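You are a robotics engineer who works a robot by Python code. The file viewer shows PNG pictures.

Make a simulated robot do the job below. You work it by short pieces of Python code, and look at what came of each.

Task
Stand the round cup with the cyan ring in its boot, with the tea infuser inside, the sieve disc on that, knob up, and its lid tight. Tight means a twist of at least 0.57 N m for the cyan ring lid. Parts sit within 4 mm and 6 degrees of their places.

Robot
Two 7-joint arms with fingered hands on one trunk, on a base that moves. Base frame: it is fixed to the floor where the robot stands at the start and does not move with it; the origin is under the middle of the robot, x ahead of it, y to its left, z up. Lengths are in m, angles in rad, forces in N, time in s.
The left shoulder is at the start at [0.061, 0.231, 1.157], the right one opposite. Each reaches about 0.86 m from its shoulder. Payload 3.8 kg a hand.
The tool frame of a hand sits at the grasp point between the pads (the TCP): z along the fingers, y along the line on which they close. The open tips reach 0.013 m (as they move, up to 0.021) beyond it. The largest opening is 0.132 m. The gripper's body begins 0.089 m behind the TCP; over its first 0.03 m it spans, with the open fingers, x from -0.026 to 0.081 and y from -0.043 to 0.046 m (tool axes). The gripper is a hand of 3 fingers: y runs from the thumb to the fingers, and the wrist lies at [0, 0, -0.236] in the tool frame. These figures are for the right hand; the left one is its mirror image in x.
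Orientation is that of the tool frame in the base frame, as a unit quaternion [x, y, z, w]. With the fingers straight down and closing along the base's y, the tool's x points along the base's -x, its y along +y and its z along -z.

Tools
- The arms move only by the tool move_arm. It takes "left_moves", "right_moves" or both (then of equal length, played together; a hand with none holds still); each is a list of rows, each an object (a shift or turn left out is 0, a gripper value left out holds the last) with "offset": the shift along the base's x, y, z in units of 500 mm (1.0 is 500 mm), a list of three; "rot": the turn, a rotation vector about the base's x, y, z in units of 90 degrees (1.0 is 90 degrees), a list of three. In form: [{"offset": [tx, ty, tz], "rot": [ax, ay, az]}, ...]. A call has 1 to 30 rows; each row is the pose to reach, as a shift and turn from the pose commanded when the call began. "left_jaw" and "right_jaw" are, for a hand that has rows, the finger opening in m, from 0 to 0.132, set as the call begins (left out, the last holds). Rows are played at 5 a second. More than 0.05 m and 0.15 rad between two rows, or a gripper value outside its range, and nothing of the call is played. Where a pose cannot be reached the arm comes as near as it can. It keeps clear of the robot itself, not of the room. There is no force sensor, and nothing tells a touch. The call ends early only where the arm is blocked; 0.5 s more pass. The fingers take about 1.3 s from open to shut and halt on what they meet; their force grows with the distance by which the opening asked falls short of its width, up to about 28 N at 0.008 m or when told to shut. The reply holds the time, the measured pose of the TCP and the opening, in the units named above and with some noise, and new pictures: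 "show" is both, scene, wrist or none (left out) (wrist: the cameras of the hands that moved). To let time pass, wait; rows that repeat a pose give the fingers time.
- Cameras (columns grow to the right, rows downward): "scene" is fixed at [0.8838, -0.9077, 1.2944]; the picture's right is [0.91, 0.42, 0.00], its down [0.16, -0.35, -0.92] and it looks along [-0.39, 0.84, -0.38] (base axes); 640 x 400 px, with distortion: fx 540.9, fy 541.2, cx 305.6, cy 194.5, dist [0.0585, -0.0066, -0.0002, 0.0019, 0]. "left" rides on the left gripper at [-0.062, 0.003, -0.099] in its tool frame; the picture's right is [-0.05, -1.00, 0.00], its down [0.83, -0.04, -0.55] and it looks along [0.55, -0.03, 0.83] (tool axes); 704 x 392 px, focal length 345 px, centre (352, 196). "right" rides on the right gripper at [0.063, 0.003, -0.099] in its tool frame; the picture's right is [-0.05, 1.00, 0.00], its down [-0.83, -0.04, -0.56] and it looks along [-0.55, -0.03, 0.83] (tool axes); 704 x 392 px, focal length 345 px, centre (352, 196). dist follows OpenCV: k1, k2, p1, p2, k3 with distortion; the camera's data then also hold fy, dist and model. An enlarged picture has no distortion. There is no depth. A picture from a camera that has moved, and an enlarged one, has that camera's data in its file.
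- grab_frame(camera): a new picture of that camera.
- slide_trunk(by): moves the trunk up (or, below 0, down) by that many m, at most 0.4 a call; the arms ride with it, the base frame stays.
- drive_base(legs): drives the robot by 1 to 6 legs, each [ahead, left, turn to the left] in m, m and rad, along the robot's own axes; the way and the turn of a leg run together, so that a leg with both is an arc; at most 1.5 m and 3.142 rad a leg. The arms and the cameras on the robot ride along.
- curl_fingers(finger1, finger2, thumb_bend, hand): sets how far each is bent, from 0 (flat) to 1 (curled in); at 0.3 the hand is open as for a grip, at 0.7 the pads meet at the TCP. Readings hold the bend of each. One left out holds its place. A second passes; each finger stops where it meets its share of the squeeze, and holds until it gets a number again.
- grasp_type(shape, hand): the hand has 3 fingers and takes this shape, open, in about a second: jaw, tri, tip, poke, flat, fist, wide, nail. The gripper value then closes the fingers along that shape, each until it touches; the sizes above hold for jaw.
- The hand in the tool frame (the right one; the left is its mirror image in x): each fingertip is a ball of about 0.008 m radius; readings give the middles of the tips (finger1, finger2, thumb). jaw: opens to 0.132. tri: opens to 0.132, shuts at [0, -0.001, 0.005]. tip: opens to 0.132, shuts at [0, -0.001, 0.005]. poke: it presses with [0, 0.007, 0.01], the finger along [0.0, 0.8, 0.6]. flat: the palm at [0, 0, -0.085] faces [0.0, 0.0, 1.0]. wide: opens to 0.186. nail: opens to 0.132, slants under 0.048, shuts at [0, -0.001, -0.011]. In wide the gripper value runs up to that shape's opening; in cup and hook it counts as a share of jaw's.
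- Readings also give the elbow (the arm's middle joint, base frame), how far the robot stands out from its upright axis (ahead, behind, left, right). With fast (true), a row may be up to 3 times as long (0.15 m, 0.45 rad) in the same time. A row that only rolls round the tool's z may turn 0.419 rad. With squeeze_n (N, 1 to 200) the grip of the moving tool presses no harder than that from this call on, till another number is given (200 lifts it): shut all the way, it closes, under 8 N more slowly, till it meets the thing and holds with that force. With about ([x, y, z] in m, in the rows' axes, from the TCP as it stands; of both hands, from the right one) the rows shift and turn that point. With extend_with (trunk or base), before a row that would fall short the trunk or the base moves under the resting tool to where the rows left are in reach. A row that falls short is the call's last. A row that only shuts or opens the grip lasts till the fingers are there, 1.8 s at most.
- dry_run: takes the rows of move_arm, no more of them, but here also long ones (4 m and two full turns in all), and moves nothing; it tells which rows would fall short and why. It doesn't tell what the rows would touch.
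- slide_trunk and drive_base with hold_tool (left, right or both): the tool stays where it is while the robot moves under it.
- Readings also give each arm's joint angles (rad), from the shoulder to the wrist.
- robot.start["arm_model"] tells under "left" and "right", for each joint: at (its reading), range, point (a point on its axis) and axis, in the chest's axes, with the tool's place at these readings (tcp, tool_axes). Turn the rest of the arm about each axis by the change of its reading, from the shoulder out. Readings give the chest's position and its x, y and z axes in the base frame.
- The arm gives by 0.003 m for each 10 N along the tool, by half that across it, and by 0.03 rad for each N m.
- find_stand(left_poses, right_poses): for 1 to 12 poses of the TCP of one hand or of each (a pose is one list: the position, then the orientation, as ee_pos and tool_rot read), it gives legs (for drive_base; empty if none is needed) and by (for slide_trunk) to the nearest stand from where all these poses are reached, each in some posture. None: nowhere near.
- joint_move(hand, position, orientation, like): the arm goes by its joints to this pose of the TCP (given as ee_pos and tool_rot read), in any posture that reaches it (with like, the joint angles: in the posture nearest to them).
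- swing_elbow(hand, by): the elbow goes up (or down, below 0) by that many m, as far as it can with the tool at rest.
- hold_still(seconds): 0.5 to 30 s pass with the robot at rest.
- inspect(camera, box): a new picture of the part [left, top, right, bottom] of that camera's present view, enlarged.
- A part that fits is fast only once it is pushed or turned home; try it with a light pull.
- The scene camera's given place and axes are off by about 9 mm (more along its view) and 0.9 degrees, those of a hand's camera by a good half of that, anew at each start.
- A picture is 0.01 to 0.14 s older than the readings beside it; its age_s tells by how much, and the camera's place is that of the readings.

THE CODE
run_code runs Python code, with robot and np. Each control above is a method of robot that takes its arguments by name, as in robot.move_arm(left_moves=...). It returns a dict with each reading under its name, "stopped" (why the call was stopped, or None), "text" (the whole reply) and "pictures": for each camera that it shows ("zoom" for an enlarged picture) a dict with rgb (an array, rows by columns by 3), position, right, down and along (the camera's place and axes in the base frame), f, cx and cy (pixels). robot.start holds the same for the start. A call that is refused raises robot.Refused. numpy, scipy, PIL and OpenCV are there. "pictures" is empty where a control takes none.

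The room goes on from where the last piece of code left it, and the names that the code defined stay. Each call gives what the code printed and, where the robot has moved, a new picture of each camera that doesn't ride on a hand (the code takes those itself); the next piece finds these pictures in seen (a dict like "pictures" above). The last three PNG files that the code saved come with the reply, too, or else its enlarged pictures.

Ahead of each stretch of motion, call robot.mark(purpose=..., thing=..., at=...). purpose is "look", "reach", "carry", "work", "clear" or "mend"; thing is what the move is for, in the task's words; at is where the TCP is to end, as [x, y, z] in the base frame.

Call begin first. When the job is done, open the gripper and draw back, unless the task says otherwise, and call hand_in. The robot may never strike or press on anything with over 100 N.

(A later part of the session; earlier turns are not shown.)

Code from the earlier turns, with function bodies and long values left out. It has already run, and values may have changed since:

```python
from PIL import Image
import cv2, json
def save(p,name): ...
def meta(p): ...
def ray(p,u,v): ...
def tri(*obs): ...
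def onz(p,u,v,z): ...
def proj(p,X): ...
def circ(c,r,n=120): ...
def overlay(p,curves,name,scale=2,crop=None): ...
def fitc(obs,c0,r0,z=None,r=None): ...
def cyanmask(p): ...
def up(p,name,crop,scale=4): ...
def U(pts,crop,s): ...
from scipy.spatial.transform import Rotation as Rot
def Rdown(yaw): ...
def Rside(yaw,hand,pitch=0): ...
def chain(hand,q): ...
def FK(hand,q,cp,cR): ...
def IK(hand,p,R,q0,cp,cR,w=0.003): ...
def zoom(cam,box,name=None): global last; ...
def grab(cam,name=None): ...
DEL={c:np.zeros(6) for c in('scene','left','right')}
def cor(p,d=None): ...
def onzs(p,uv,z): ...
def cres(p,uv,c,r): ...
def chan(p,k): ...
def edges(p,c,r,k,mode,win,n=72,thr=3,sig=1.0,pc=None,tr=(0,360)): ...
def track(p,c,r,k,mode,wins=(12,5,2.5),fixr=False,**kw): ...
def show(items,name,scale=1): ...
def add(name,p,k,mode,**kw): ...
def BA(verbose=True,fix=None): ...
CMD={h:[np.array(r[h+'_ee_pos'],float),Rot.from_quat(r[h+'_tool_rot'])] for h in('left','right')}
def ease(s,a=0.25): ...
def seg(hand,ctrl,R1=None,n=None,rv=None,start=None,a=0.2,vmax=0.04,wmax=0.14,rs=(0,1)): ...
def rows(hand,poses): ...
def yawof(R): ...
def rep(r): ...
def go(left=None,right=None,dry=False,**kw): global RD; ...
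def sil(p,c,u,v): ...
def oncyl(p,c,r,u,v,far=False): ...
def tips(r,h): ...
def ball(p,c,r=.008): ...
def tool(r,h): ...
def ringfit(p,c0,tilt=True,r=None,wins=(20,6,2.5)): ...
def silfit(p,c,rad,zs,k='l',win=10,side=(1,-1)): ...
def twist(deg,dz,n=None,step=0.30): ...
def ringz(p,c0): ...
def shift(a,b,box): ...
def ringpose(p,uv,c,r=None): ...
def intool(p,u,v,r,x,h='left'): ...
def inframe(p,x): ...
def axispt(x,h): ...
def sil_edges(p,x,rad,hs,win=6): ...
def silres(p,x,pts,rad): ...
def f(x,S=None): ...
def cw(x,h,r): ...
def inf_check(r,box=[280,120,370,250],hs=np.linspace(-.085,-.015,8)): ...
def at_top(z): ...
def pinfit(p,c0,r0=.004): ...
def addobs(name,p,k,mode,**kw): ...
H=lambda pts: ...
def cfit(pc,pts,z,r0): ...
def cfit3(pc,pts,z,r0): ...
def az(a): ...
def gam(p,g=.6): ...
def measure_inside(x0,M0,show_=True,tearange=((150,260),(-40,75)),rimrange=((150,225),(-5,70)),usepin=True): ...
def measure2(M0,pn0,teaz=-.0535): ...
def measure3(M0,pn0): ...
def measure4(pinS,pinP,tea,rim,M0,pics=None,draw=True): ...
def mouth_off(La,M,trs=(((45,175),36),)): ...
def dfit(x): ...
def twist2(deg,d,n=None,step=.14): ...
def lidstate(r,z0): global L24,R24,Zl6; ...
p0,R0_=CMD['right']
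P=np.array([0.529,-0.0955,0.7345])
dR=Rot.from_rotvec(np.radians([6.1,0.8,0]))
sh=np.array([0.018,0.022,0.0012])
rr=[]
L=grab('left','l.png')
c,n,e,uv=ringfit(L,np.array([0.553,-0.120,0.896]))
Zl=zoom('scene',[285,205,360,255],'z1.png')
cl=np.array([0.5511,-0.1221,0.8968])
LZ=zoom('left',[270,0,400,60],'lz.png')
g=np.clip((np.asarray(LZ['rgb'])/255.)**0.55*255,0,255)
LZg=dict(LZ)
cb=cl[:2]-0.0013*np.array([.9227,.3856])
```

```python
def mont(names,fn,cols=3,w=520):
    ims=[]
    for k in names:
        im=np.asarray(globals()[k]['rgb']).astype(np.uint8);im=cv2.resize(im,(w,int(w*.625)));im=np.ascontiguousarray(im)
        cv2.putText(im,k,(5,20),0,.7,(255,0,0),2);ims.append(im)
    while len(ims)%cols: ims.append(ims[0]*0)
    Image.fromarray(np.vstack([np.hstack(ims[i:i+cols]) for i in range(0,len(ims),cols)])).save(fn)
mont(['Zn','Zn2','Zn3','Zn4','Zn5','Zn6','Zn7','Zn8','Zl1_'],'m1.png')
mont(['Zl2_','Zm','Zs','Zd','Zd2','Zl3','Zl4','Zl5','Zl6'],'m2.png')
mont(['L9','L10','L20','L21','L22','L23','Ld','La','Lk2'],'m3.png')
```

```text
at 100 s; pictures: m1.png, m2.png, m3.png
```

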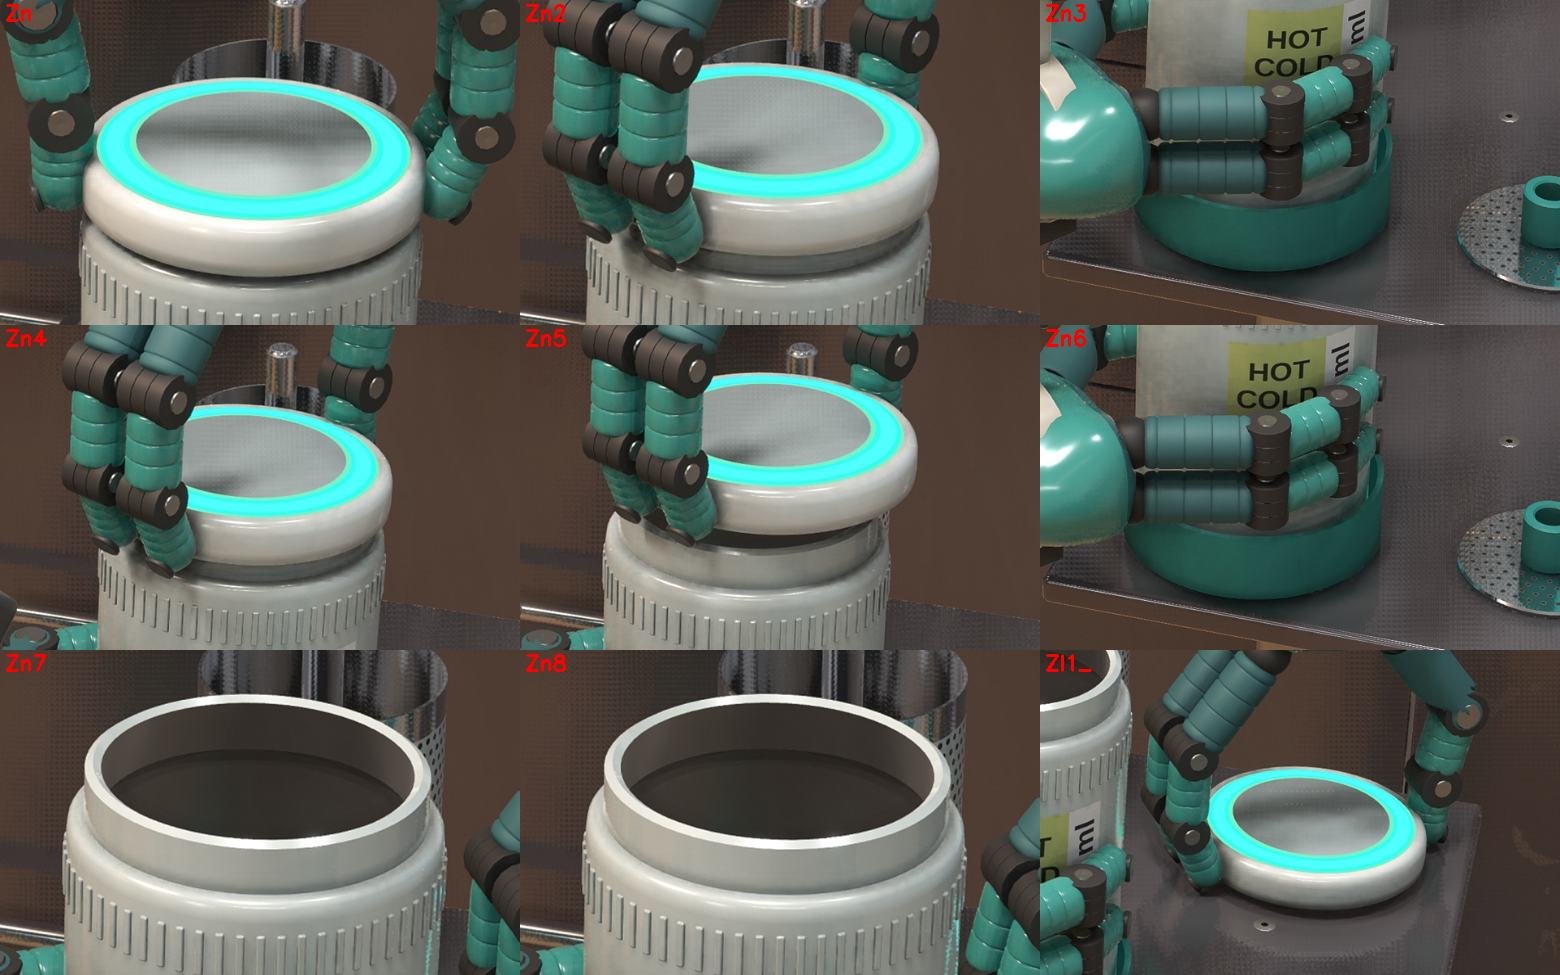

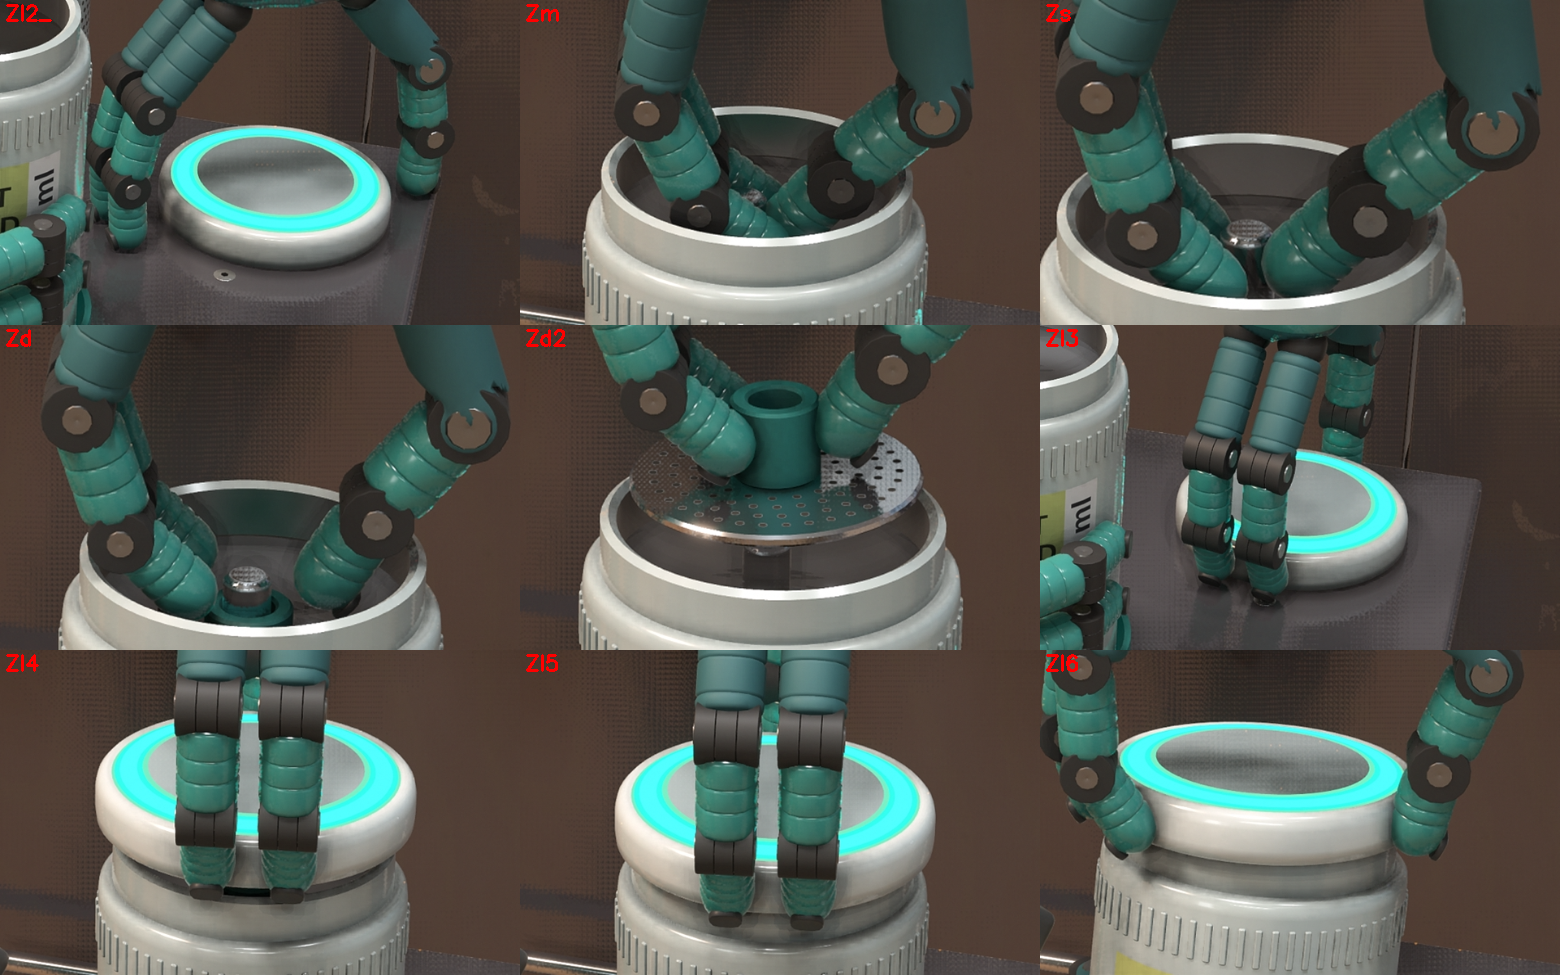

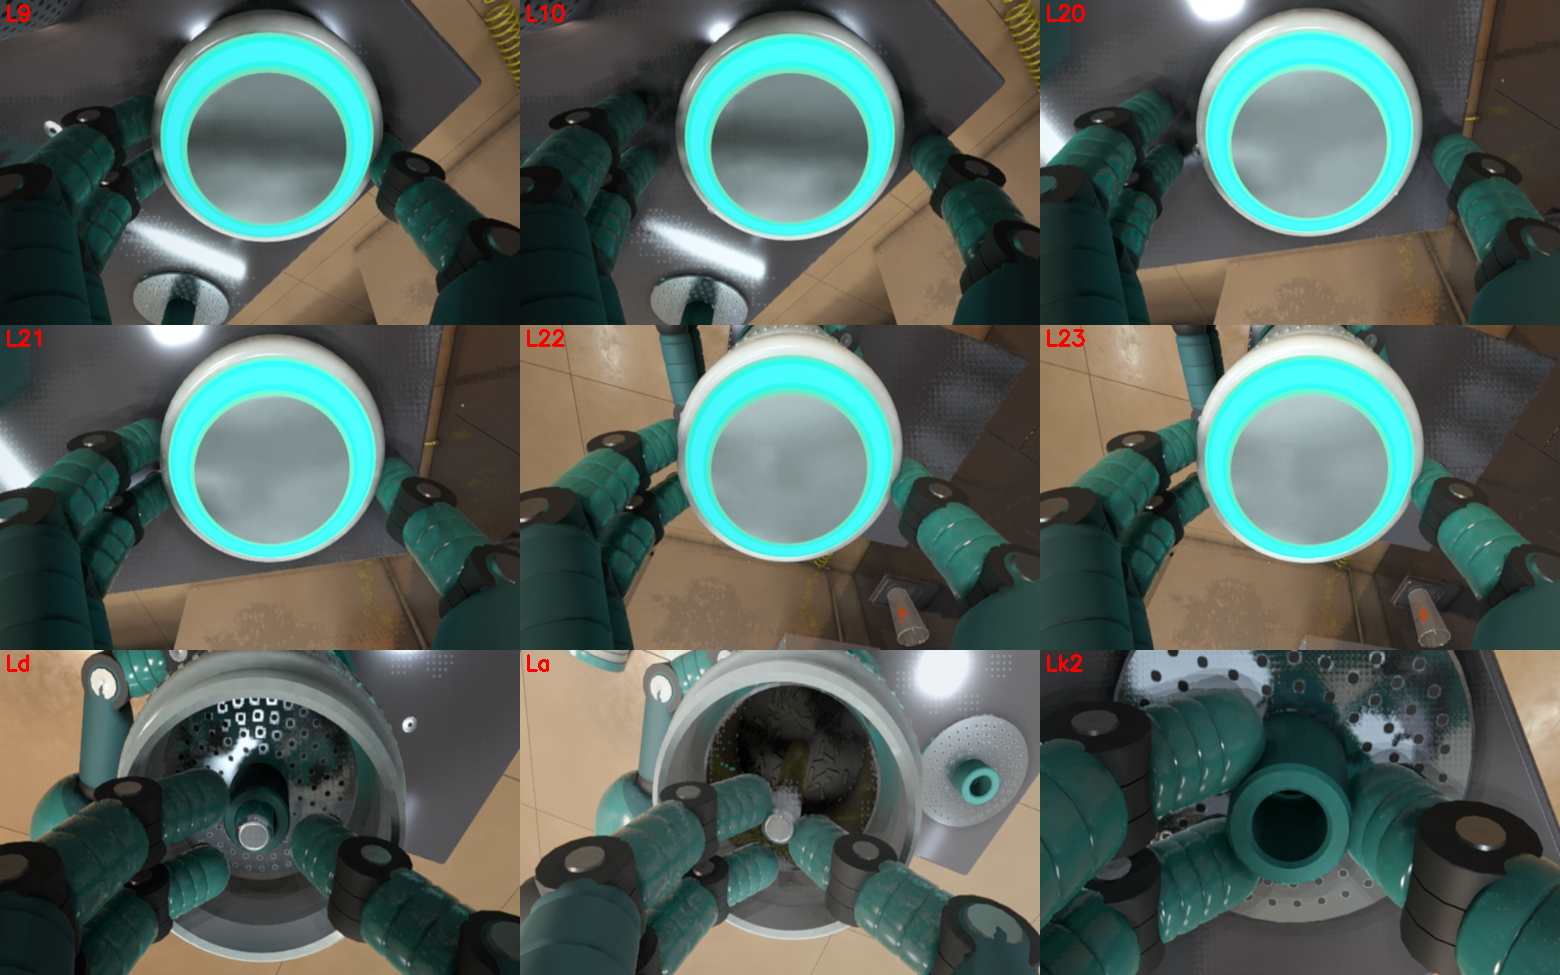

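```python
Rr=grab('right','r.png');print(Rr['position'],np.array(Rr['position'])[:2]-cb,np.linalg.norm(np.array(Rr['position'])[:2]-cb))
Zh4=zoom('scene',[255,230,315,270],'z1.png')
Lh4=zoom('left',[130,100,270,220],'lz.png')
```

```text
[ 0.517  -0.1863  0.8593] [-0.0329 -0.0637] 0.07169357831687928
at 100 s; pictures: r.png, z1.png, lz.png
```

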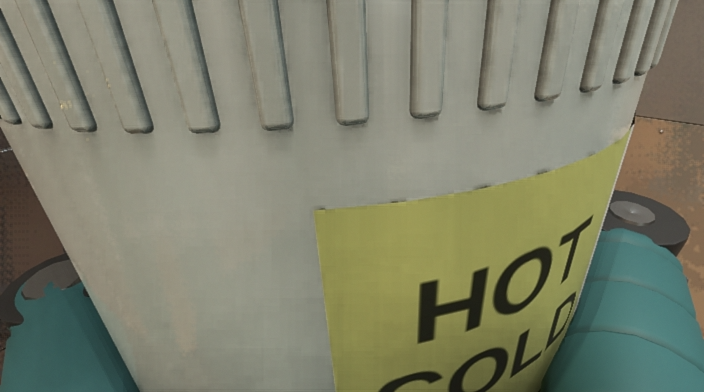

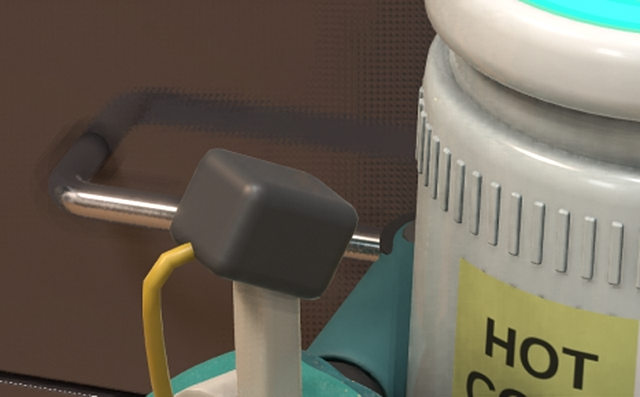

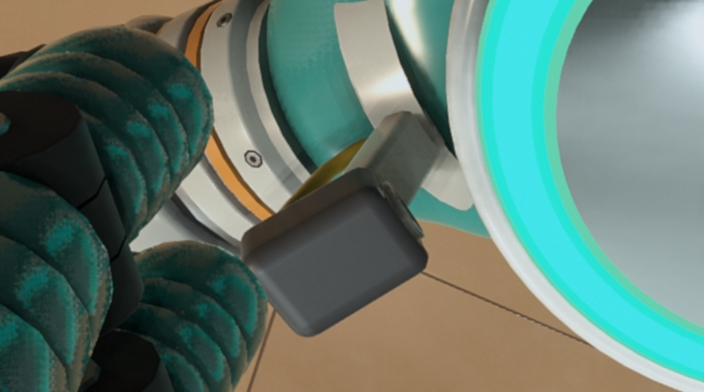

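```python
for nm,a,b in (('front top near',(356,208),(428,262)),('back top near',(250,187),(308,333)),('back top far',(215,150),(246,255)),('front top far',(312,172),(368,182))):
    X,e=tri((cor(Zh4),*a),(cor(Lh4),*b));print(nm,X.round(4),e,'radial',round(np.linalg.norm(X[:2]-cb),4))
```

```text
front top near [ 0.5198 -0.1929  0.867 ] [0.0008, 0.0008] radial 0.0765
back top near [ 0.5095 -0.2113  0.8772] [0.0011, 0.0011] radial 0.0974
back top far [ 0.4964 -0.2019  0.8772] [0.0002, 0.0002] radial 0.0956
front top far [ 0.5059 -0.1844  0.8669] [0.0002, 0.0002] radial 0.0758
at 100 s; pictures: none, as the robot has not moved
```

```python
pl=np.array([0.5505,-0.1213,0.8895])
ll=seg('left',[[0.5505,-0.1213,0.938],pl],Rdown(200),n=13,rs=(0,.85))
pr=np.array([0.5688,-0.0953,0.8025])
rr=seg('right',[pr],None,n=4)
robot.mark(purpose='reach',thing='cyan ring lid',at=pl.tolist())
r=go(left=ll,right=rr,left_jaw=0.112)
L26=grab('left','l.png');p,R=tool(r,'left')
c,n,e,uv=ringfit(L26,np.array([0.551,-0.122,0.895]));print(c,n,e,ringpose(L26,uv,c),'in tool',R.inv().apply(c-p))
Zl7=zoom('scene',[285,205,360,255],'z1.png');print(ringz(Zl7,c))
print('lid');silfit(Zl7,c,0.048,[0.889,0.887])
print('body');silfit(Zl7,c,0.047,[0.863,0.861],win=14)
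R26=grab('right')
```

```text
t 102.8 stopped None
left [ 0.5501 -0.1221  0.89  ] err mm [-0.4 -0.8  0.5] rot err [-0.0003  0.002   0.0006] gap 0.1107 q [2.663, 0.41, -2.363, 1.848, -0.646, 0.627, 3.03] elb [0.4501, 0.0418, 1.3516]
right [ 0.5675 -0.0954  0.8047] err mm [-1.3 -0.1  2.2] rot err [-0.0017 -0.0047  0.0014] gap 0.0599 q [0.332, 0.468, -0.599, 1.808, 2.365, -0.3, -0.41] elb [0.2166, -0.486, 0.8232]
[ 0.5488 -0.125   0.8974] 72 0.54 (array([ 0.5488, -0.1249,  0.897 ]), array([ 0.2, -0.9]), 0.23) in tool [-0.0022  0.0022 -0.0074]
(array([0.0012, 0.8961]), 33)
lid
z 0.889 right/left r [0.049, 0.0469] shift right mm 1.05 along [0.9212 0.389 ]
z 0.887 right/left r [0.049, 0.0469] shift right mm 1.05 along [0.9212 0.389 ]
body
z 0.863 right/left r [0.0479, 0.0469] shift right mm 0.5 along [0.9212 0.389 ]
z 0.861 right/left r [0.0482, 0.0471] shift right mm 0.55 along [0.9212 0.389 ]
at 103 s; pictures: scene, l.png, z1.png
```

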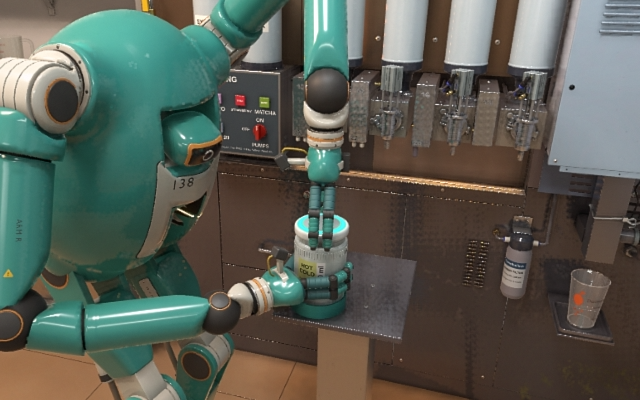

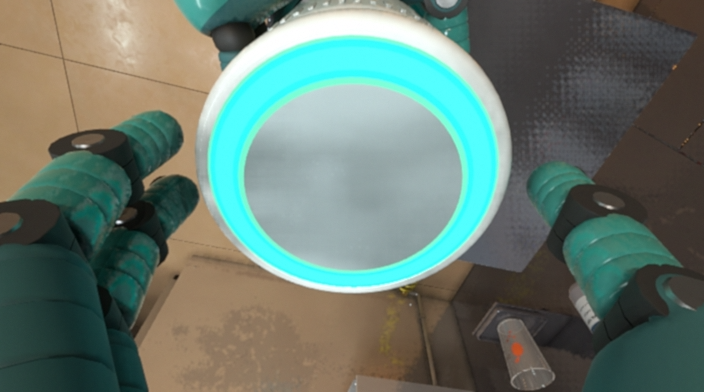

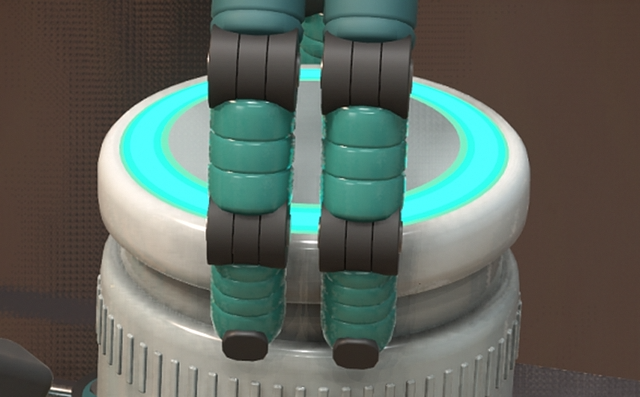

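```python
print(DEL)
def toolfromcam(p):
    Mb=np.stack([p['right'],p['down'],p['along']],1).astype(float);u,s,vt=np.linalg.svd(Mb);Mb=u@vt
    Rt=Rot.from_matrix(Mb@MC.T);return np.array(p['position'])-Rt.apply(PC),Rt
Mb=np.stack([L26['right'],L26['down'],L26['along']],1).astype(float);u,s,vt=np.linalg.svd(Mb);Mb=u@vt
MC=R.inv().as_matrix()@Mb;PC=R.inv().apply(np.array(L26['position'])-p);print(MC.round(3),PC)
for k in('L9','L20','L21','L22','L23','L24','L26'):
    q=globals()[k];pt,Rt=toolfromcam(q)
    c_,n_,e_,uv_=ringfit(q,pt+Rt.apply([0,0,-.005]));cp,tl,ee=ringpose(q,uv_,c_)
    print(k,'tcp',pt.round(4),round(yawof(Rt),1),'lid in tool',(Rt.inv().apply(cp-pt)*1e3).round(1),tl,ee)
```

```text
{'scene': array([-0.0045, -0.0048, -0.0145,  0.0039, -0.0012, -0.013 ]), 'left': array([-0.0019,  0.0003,  0.0065, -0.0061, -0.0074,  0.0012]), 'right': array([ 0.0002,  0.0005, -0.0004, -0.0036,  0.0083, -0.0054])}
[[-0.051  0.829  0.556]
 [-0.999 -0.042 -0.029]
 [-0.001 -0.557  0.83 ]] [-0.0632  0.0029 -0.0998]
L9 tcp [0.6208 0.0338 0.7473] 130.2 lid in tool [-0.9 -0.2 -6.3] [0.5 0.7] 0.17
L20 tcp [0.6132 0.0299 0.7457] 175.1 lid in tool [-1.5 -1.2 -3.1] [-0.1 -0.1] 0.13
L21 tcp [0.6132 0.0299 0.746 ] 175.1 lid in tool [-1.1 -2.5 -3.1] [-0.4 -0. ] 0.14
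L22 tcp [ 0.5483 -0.1297  0.8992] -159.8 lid in tool [-1.3 -1.2 -3.3] [-0.5  0.4] 0.13
L23 tcp [ 0.5499 -0.1315  0.8938] -159.8 lid in tool [-1.4 -1.2 -4.2] [0.1 0.3] 0.21
L24 tcp [ 0.5477 -0.1446  0.8984] 113.0 lid in tool [-24.4   5.1  -3.5] [-6.6 -0.1] 0.13
L26 tcp [ 0.5501 -0.1221  0.89  ] -160.0 lid in tool [-2.2  2.2 -7. ] [ 0.2 -0.9] 0.22
at 103 s; pictures: none, as the robot has not moved
```

```python
pl=np.array([0.5505,-0.1250,0.8915])
robot.mark(purpose='reach',thing='cyan ring lid',at=pl.tolist())
r=go(left=[(pl,Rdown(200))],left_jaw=0.0)
r=go(left=[tuple(CMD['left'])],left_jaw=0.0) if r['left_finger_gap']>0.096 else r
def ls(z0=.896,name='z1.png'):
    global Lq,Zq,cq
    Lq=grab('left');pt,Rt=toolfromcam(Lq)
    c_,n_,e_,uv_=ringfit(Lq,pt+Rt.apply([0,0,-.005]));cq,tl,ee=ringpose(Lq,uv_,c_)
    print('lid',cq.round(4),'in tool',(Rt.inv().apply(cq-pt)*1e3).round(1),'tilt',tl,ee)
    Zq=zoom('scene',[285,200,365,255],name)
    print('scene',ringz(Zq,np.r_[.5503,-.125,cq[2]-.001]))
ls()
```

```text
t 103.5 stopped None
left [ 0.55   -0.1253  0.8923] err mm [-0.5 -0.3  0.8] rot err [-0.0003  0.002  -0.0013] gap 0.1012 q [2.665, 0.407, -2.356, 1.84, -0.639, 0.635, 3.03] elb [0.4485, 0.0418, 1.3534]
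right [ 0.5676 -0.0953  0.8047] err mm [-1.2  0.   2.2] rot err [ 0.0021 -0.0058  0.0014] gap 0.0599 q [0.332, 0.466, -0.599, 1.808, 2.365, -0.302, -0.41] elb [0.2152, -0.4839, 0.826]
t 104.5 stopped None
left [ 0.5497 -0.1253  0.8922] err mm [-0.8 -0.3  0.7] rot err [ 0.0016  0.0023 -0.0013] gap 0.0872 q [2.665, 0.407, -2.356, 1.84, -0.639, 0.637, 3.03] elb [0.4485, 0.0418, 1.3534]
right [ 0.5677 -0.0952  0.8046] err mm [-1.1  0.1  2.1] rot err [ 0.0014 -0.0044 -0.0017] gap 0.0601 q [0.332, 0.466, -0.597, 1.806, 2.365, -0.304, -0.412] elb [0.2152, -0.4839, 0.826]
lid [ 0.5491 -0.1244  0.8961] in tool [-0.8 -1.1 -5. ] tilt [ 0.1 -0.4] 0.17
scene (array([-0.0005,  0.8966]), 34)
at 104 s; pictures: scene, z1.png
```

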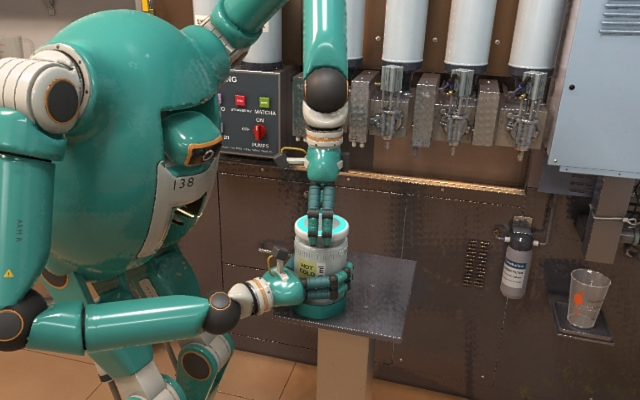

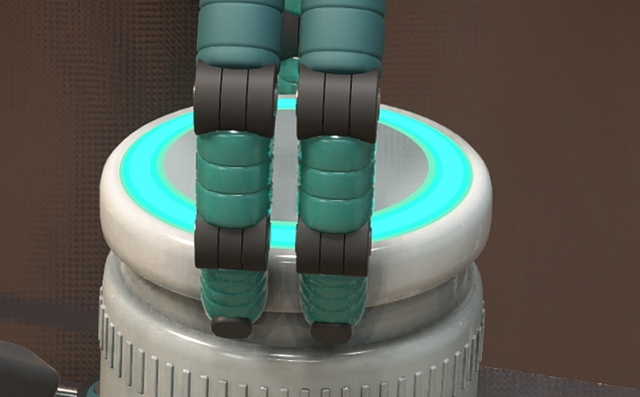

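```python
p0=CMD['left'][0].copy()
robot.mark(purpose='mend',thing='cyan ring lid',at=(p0+[0,0,.026]).tolist())
r=go(left=[(p0+[0,0,.002],Rdown(200)),(p0+[0,0,.005],Rdown(200))])
ls()
```

```text
t 105.2 stopped None
left [ 0.5501 -0.1251  0.8936] err mm [-0.4 -0.1 -2.9] rot err [0.0013 0.0043 0.0026] gap 0.0824 q [2.67, 0.408, -2.356, 1.841, -0.637, 0.641, 3.03] elb [0.4488, 0.043, 1.3546]
right [ 0.568  -0.095   0.8052] err mm [-0.8  0.3  2.7] rot err [-0.0005 -0.004   0.0002] gap 0.0598 q [0.332, 0.468, -0.6, 1.812, 2.365, -0.297, -0.408] elb [0.2133, -0.4865, 0.8247]
lid [ 0.551  -0.1243  0.8969] in tool [-0.3 -0.5 -4.4] tilt [ 0.1 -0.3] 0.13
scene (array([0.0001, 0.8968]), 40)
at 105 s; pictures: scene, z1.png
```

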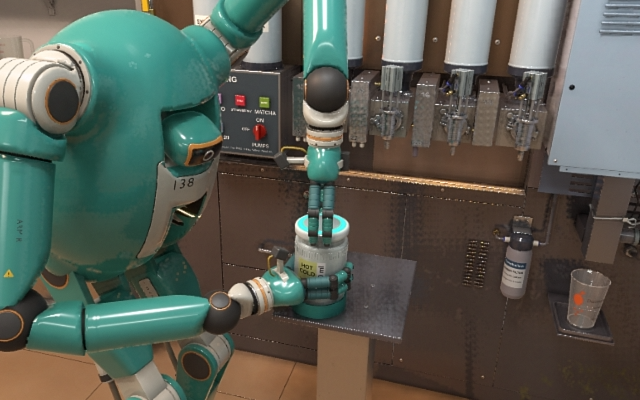

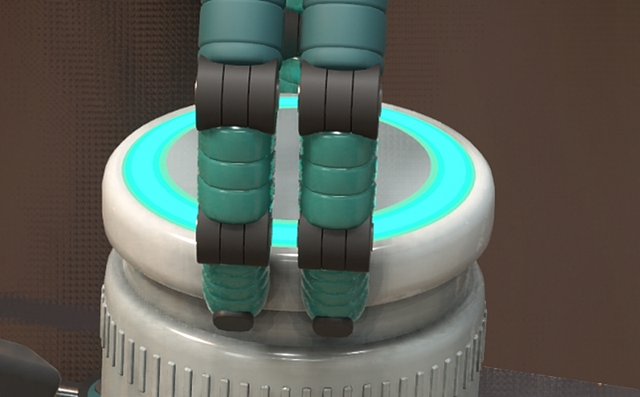

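```python
def rect(p,c,w=0.064,z0=0.835,z1=0.925,s=5000):
    # resample onto a vertical plane through the cup's axis, facing the camera
    pc=cor(p);nrm=np.array([.9231,.3846,0])
    a=np.arange(-w,w,1/s);z=np.arange(z1,z0,-1/s);A,Zz=np.meshgrid(a,z)
    X=np.r_[c[:2],0]+A.reshape(-1,1)*nrm+Zz.reshape(-1,1)*np.array([0,0,1.])
    uv=proj(pc,X).astype(np.float32)
    return cv2.remap(np.asarray(p['rgb']).astype(np.uint8),uv[:,0].reshape(A.shape),uv[:,1].reshape(A.shape),cv2.INTER_CUBIC)
ims=[]
for k,c in (('Zn',(.553,-.122)),('Zn2',(.553,-.122)),('Zn4',(.548,-.129)),('Zn5',(.548,-.129)),('Zl5',(.548,-.13)),('Zq',(.55,-.125))):
    im=np.ascontiguousarray(rect(globals()[k],np.array(c)));cv2.putText(im,k,(5,20),0,.7,(255,0,0),2)
    for zz in np.arange(.84,.92,.01): y=int((.925-zz)*5000);cv2.line(im,(0,y),(25,y),(255,255,0),1)
    ims.append(im)
Image.fromarray(np.vstack([np.hstack(ims[:2]),np.hstack(ims[2:4]),np.hstack(ims[4:])])).save('m1.png')
```

```text
at 105 s; pictures: m1.png
```

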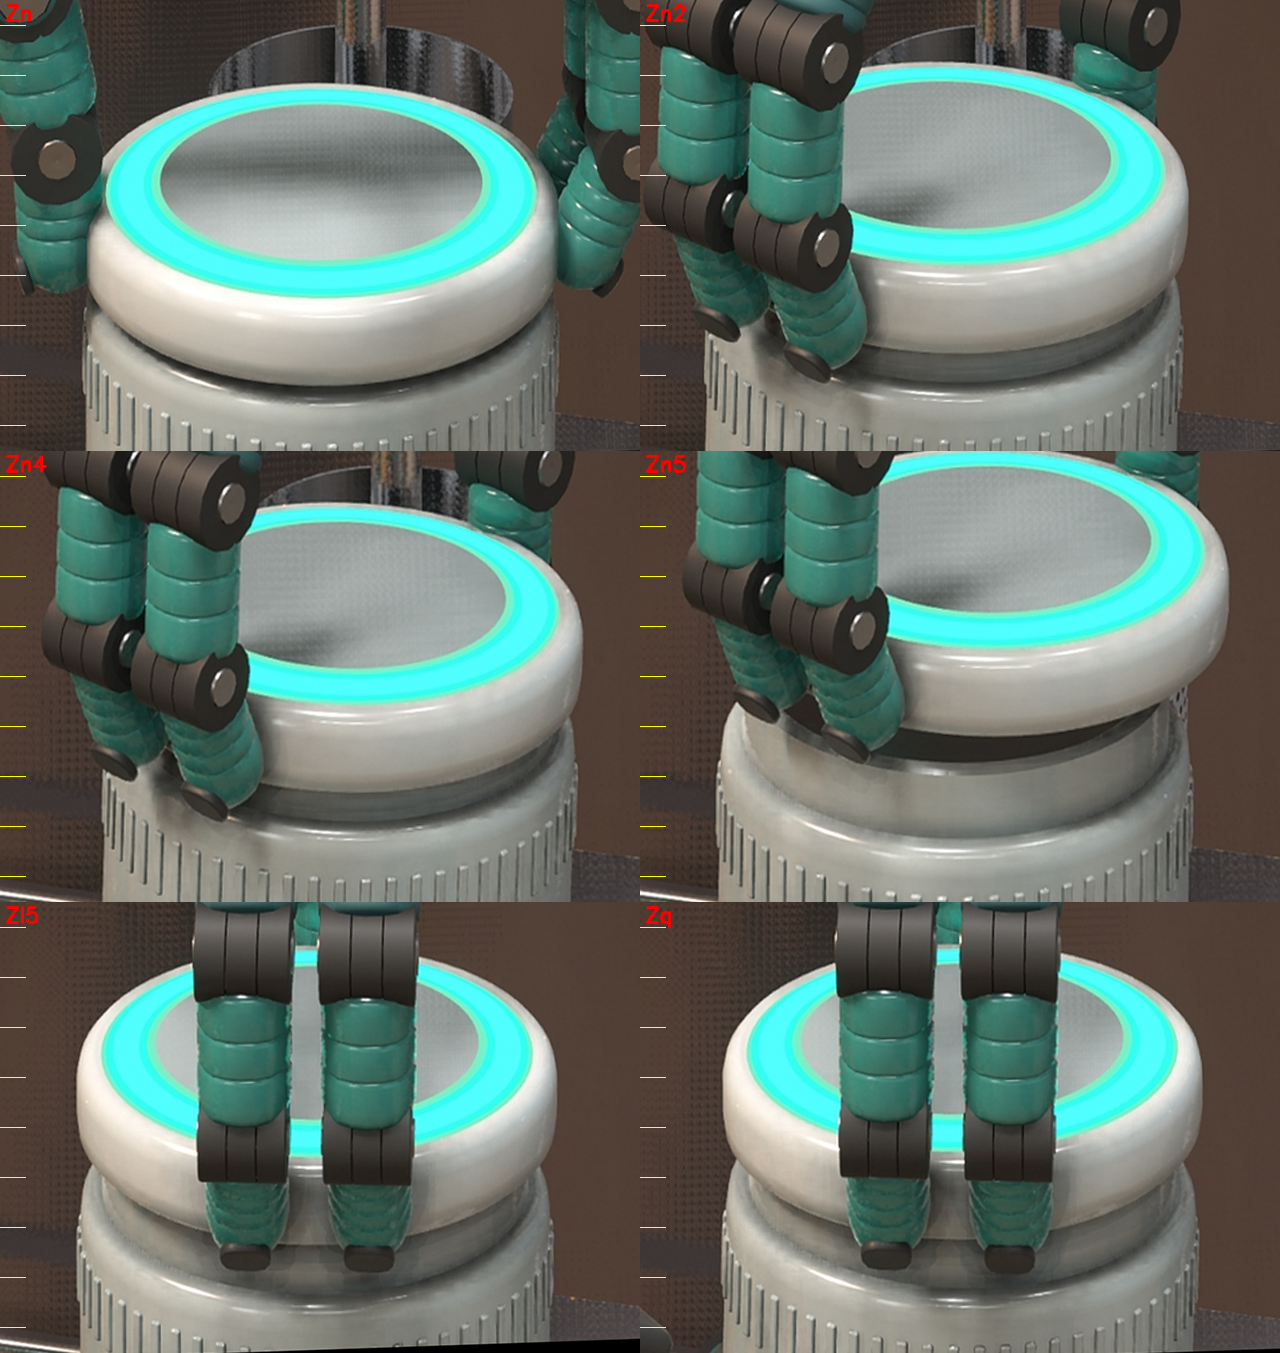

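```python
Rprev=grab('right')
robot.mark(purpose='mend',thing='cyan ring lid',at=CMD['left'][0].tolist())
r=go(left=twist2(8,[0,0,0],n=2))
ls()
Rn=grab('right');Image.fromarray(np.vstack([Rprev['rgb'],Rn['rgb']])).save('r1.png')
```

```text
t 106.2 stopped None
left [ 0.5503 -0.1246  0.8972] err mm [-0.2  0.4  0.7] rot err [-0.0034 -0.0029  0.0003] gap 0.0822 q [2.735, 0.349, -2.431, 1.841, -0.463, 0.593, 3.03] elb [0.4351, 0.0228, 1.3654]
right [ 0.5677 -0.0951  0.8045] err mm [-1.1  0.2  2. ] rot err [-0.0005 -0.004   0.0002] gap 0.0598 q [0.333, 0.466, -0.599, 1.808, 2.365, -0.302, -0.41] elb [0.2177, -0.4861, 0.8239]
lid [ 0.5501 -0.1254  0.9017] in tool [-0.6 -0.5 -4.9] tilt [ 0.  -0.9] 0.15
scene (array([-0.0006,  0.9004]), 29)
at 106 s; pictures: scene, z1.png, r1.png
```

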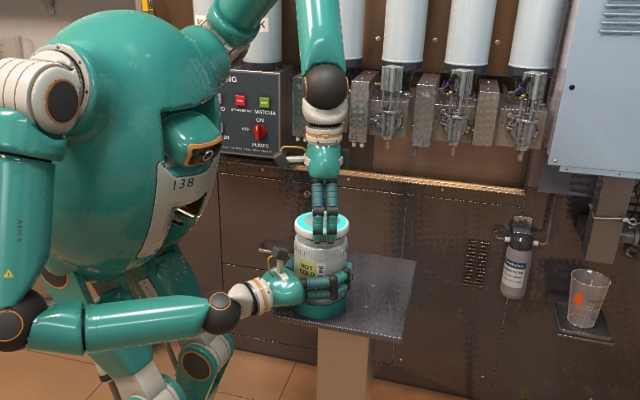

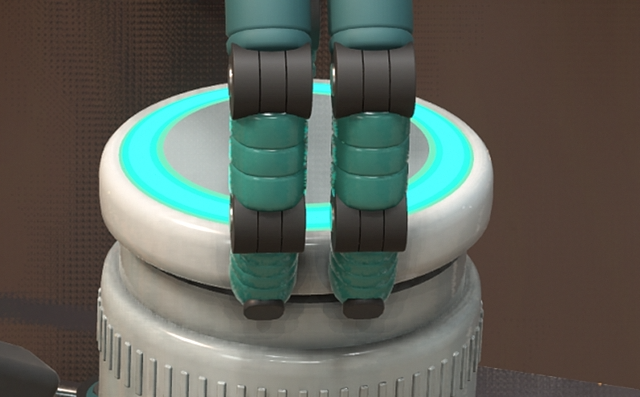

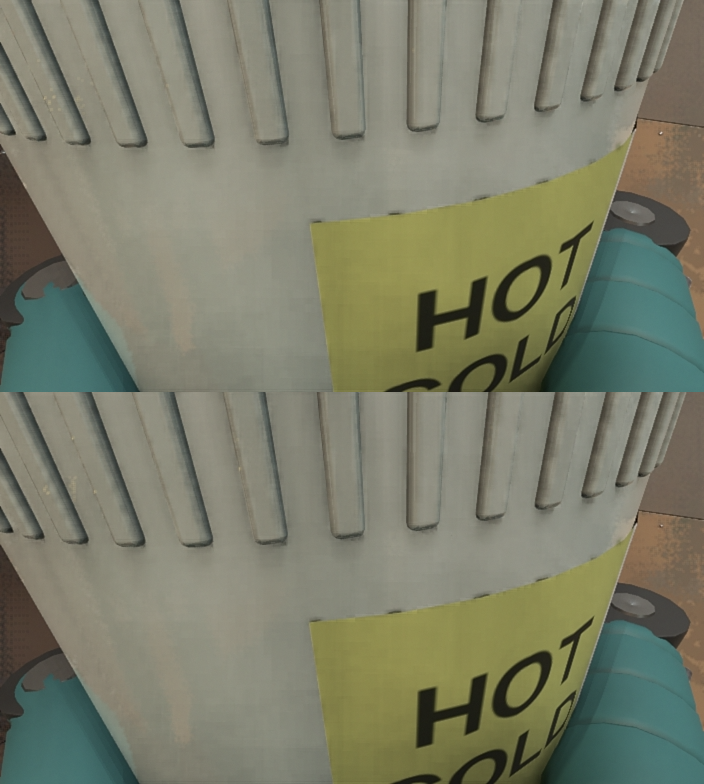

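```python
for k in('L2','L3','L4','L5','L6','L7','L8','L22','L23'):
    q=globals()[k];pt,Rt=toolfromcam(q)
    try:
        c_,n_,e_,uv_=ringfit(q,pt+Rt.apply([0,0,-.005]));cp,tl,ee=ringpose(q,uv_,c_)
        print(k,q.get('rd',{}).get('taken'),'tcp',pt.round(4),round(yawof(Rt),1),'lid',cp.round(4),(Rt.inv().apply(cp-pt)*1e3).round(1),tl,ee)
    except Exception as ex: print(k,pt.round(4),round(yawof(Rt),1),'-')
for k in('Za','Zn','Zh2','Zn2','Zn3','Zn4','Zn5','Zn6','Zl4','Zl5','Zl6','R6','R7','R8','R9','R22','R23','R24'): print(k,globals()[k].get('rd'))
mont(['L5','L6','L7','L8','Za','Zh2','R6','R7','R8','R9','R22','R23'],'m1.png')
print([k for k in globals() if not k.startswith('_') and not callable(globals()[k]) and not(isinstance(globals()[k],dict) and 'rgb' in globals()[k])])
```

```text
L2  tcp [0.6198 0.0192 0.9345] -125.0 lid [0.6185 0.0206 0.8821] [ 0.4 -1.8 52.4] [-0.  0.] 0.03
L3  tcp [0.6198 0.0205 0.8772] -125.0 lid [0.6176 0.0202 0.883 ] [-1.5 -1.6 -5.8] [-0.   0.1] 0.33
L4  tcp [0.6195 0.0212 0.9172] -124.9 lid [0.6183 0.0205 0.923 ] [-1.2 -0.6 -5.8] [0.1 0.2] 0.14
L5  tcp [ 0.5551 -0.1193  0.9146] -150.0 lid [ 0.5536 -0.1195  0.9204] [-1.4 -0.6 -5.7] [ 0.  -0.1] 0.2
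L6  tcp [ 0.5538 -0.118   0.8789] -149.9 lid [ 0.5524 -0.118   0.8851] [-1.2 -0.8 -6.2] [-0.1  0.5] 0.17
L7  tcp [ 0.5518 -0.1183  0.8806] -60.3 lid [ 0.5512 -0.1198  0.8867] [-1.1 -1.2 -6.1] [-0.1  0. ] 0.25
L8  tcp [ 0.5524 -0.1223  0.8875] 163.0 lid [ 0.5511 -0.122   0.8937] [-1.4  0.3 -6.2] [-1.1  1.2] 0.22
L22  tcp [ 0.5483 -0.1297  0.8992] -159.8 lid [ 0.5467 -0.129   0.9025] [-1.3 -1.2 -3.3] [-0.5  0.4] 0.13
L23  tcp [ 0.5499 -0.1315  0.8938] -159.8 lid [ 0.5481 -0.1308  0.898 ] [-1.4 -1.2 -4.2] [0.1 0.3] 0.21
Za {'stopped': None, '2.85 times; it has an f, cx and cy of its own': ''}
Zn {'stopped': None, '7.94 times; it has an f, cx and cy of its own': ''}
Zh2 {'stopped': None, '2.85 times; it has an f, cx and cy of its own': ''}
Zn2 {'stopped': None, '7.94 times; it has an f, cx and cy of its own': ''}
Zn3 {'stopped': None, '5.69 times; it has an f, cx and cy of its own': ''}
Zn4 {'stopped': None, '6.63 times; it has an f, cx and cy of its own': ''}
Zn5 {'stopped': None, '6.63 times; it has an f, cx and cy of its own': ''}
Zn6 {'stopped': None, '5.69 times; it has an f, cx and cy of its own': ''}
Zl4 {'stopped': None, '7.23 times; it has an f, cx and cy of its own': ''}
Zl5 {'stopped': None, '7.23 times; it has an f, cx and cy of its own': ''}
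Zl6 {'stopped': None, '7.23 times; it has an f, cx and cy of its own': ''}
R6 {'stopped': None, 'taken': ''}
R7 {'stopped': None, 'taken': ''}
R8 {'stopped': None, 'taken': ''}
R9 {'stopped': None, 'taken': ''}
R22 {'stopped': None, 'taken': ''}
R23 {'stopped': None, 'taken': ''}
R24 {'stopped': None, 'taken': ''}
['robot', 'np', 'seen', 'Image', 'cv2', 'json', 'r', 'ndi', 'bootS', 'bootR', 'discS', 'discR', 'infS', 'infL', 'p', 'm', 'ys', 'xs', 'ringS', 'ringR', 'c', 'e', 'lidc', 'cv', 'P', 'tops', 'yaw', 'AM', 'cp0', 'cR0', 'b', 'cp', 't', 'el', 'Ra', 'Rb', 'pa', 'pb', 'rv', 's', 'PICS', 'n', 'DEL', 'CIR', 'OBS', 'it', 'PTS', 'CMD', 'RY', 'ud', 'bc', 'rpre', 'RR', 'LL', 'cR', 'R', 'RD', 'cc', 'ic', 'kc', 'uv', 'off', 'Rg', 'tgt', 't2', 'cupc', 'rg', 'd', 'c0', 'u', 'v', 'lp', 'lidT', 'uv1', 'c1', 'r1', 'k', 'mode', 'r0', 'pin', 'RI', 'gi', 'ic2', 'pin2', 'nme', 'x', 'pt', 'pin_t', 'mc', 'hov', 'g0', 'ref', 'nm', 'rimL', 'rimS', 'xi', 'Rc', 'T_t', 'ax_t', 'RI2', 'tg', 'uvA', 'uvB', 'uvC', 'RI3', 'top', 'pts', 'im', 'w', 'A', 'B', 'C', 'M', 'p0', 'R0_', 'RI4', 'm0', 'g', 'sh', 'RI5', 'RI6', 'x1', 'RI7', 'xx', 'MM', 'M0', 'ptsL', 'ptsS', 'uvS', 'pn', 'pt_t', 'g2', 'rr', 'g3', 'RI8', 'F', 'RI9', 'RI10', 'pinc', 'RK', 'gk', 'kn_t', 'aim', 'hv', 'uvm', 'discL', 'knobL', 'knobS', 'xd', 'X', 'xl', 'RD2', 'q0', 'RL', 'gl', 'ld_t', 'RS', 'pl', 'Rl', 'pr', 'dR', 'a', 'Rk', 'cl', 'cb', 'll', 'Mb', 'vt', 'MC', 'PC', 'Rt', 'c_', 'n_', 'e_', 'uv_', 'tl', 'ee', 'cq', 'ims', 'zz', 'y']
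at 106 s; pictures: m1.png
```

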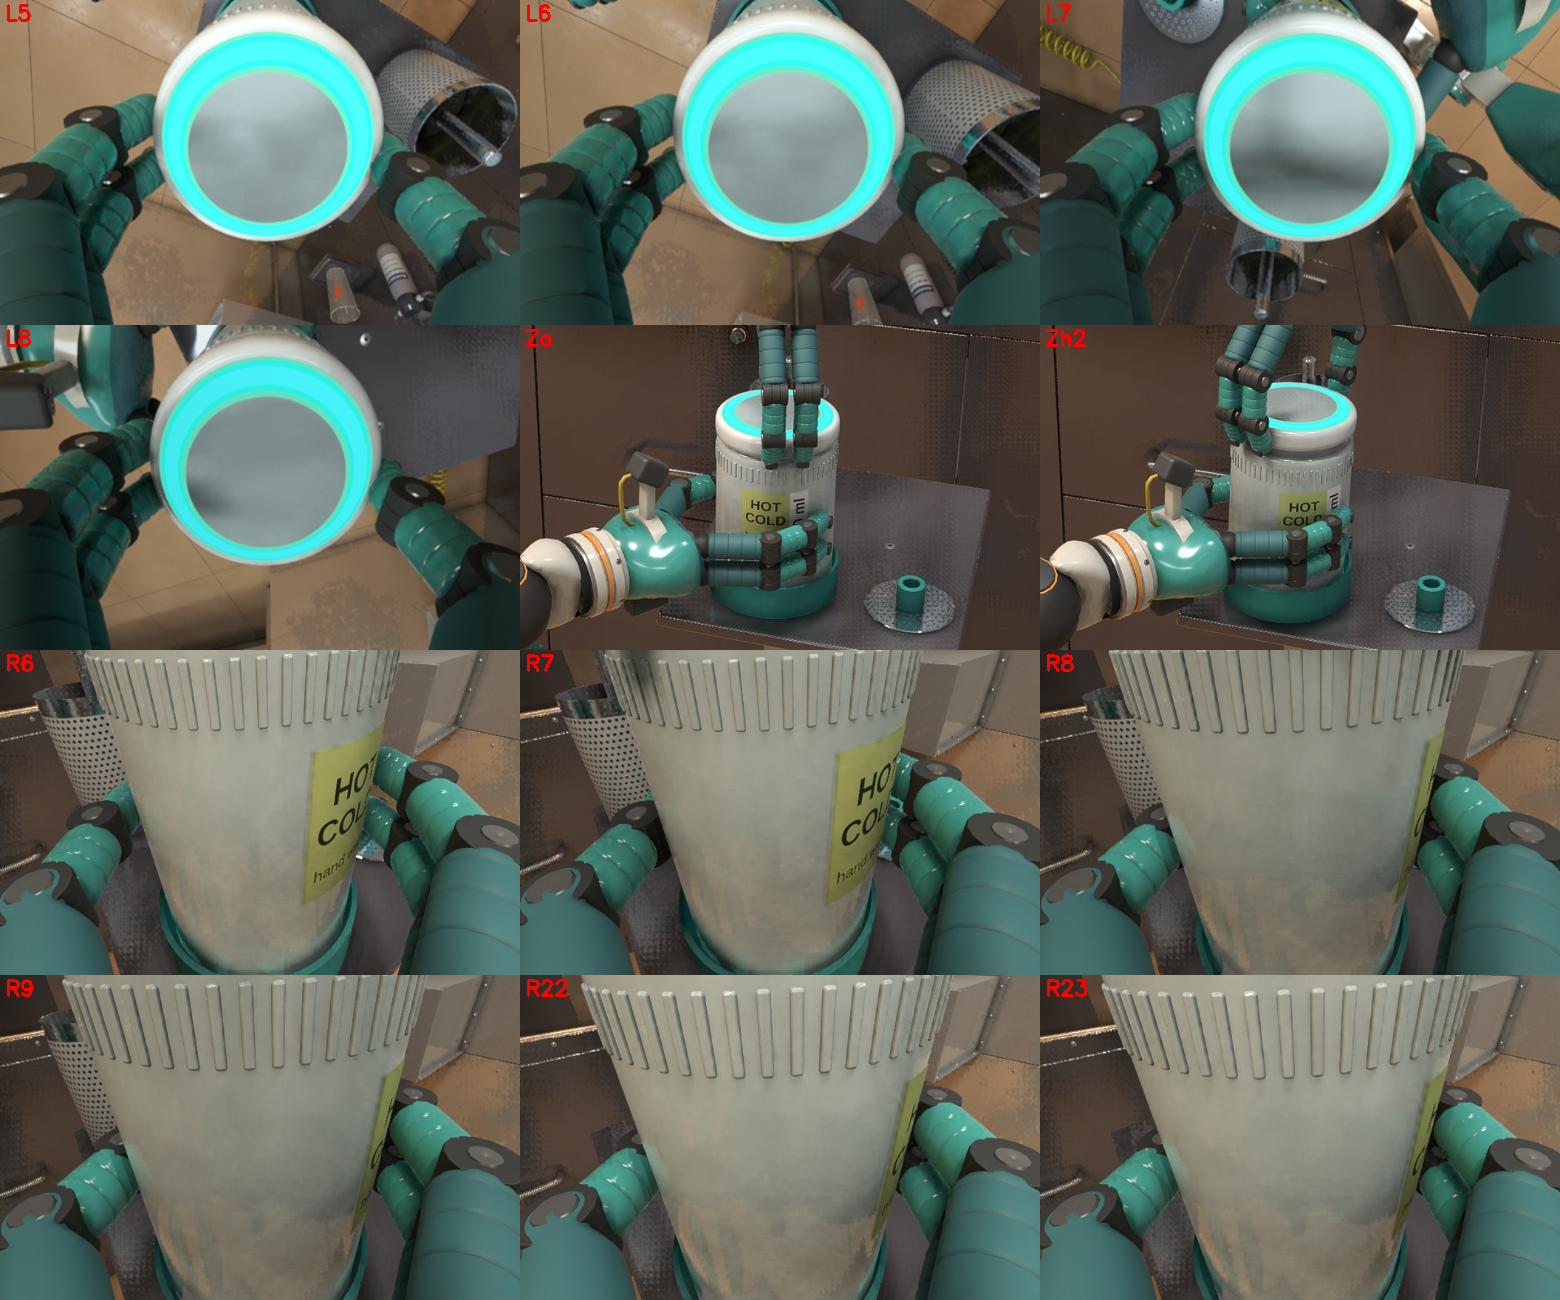

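```python
go(left=twist2(40,[0,0,0],n=8),dry=True)
p0=CMD['left'][0].copy()
robot.mark(purpose='mend',thing='cyan ring lid',at=(p0+[0,0,.024]).tolist())
r=go(left=twist2(0,[0,0,.024],n=3))
Zp=zoom('scene',[285,195,365,255],'z1.png')
Lp2=grab('left','l.png')
```

```text
left hand would fall short: row 4, 5, 6, 7, 8 (row 4: joint 3, 7 at its end (1 is at the shoulder); short by 0.001 m and 0.07 rad; another posture of the arm reaches the last pose; with extend_with the robot looks for a place from which the rows are in reach)
left fingertips at the last pose, as now bent (base frame): [[0.592, -0.155, 0.892], [0.601, -0.133, 0.892], [0.501, -0.106, 0.893]]
t 107.0 stopped None
left [ 0.5488 -0.1274  0.9213] err mm [-1.7 -2.4  0.8] rot err [-0.0029 -0.0049 -0.0016] gap 0.0822 q [2.777, 0.386, -2.416, 1.847, -0.447, 0.646, 3.016] elb [0.4208, 0.0299, 1.375]
right [ 0.5677 -0.0951  0.8045] err mm [-1.1  0.2  2. ] rot err [-0.0005 -0.004   0.0002] gap 0.0598 q [0.333, 0.466, -0.599, 1.808, 2.365, -0.302, -0.41] elb [0.2177, -0.4861, 0.8239]
at 107 s; pictures: scene, z1.png, l.png
```

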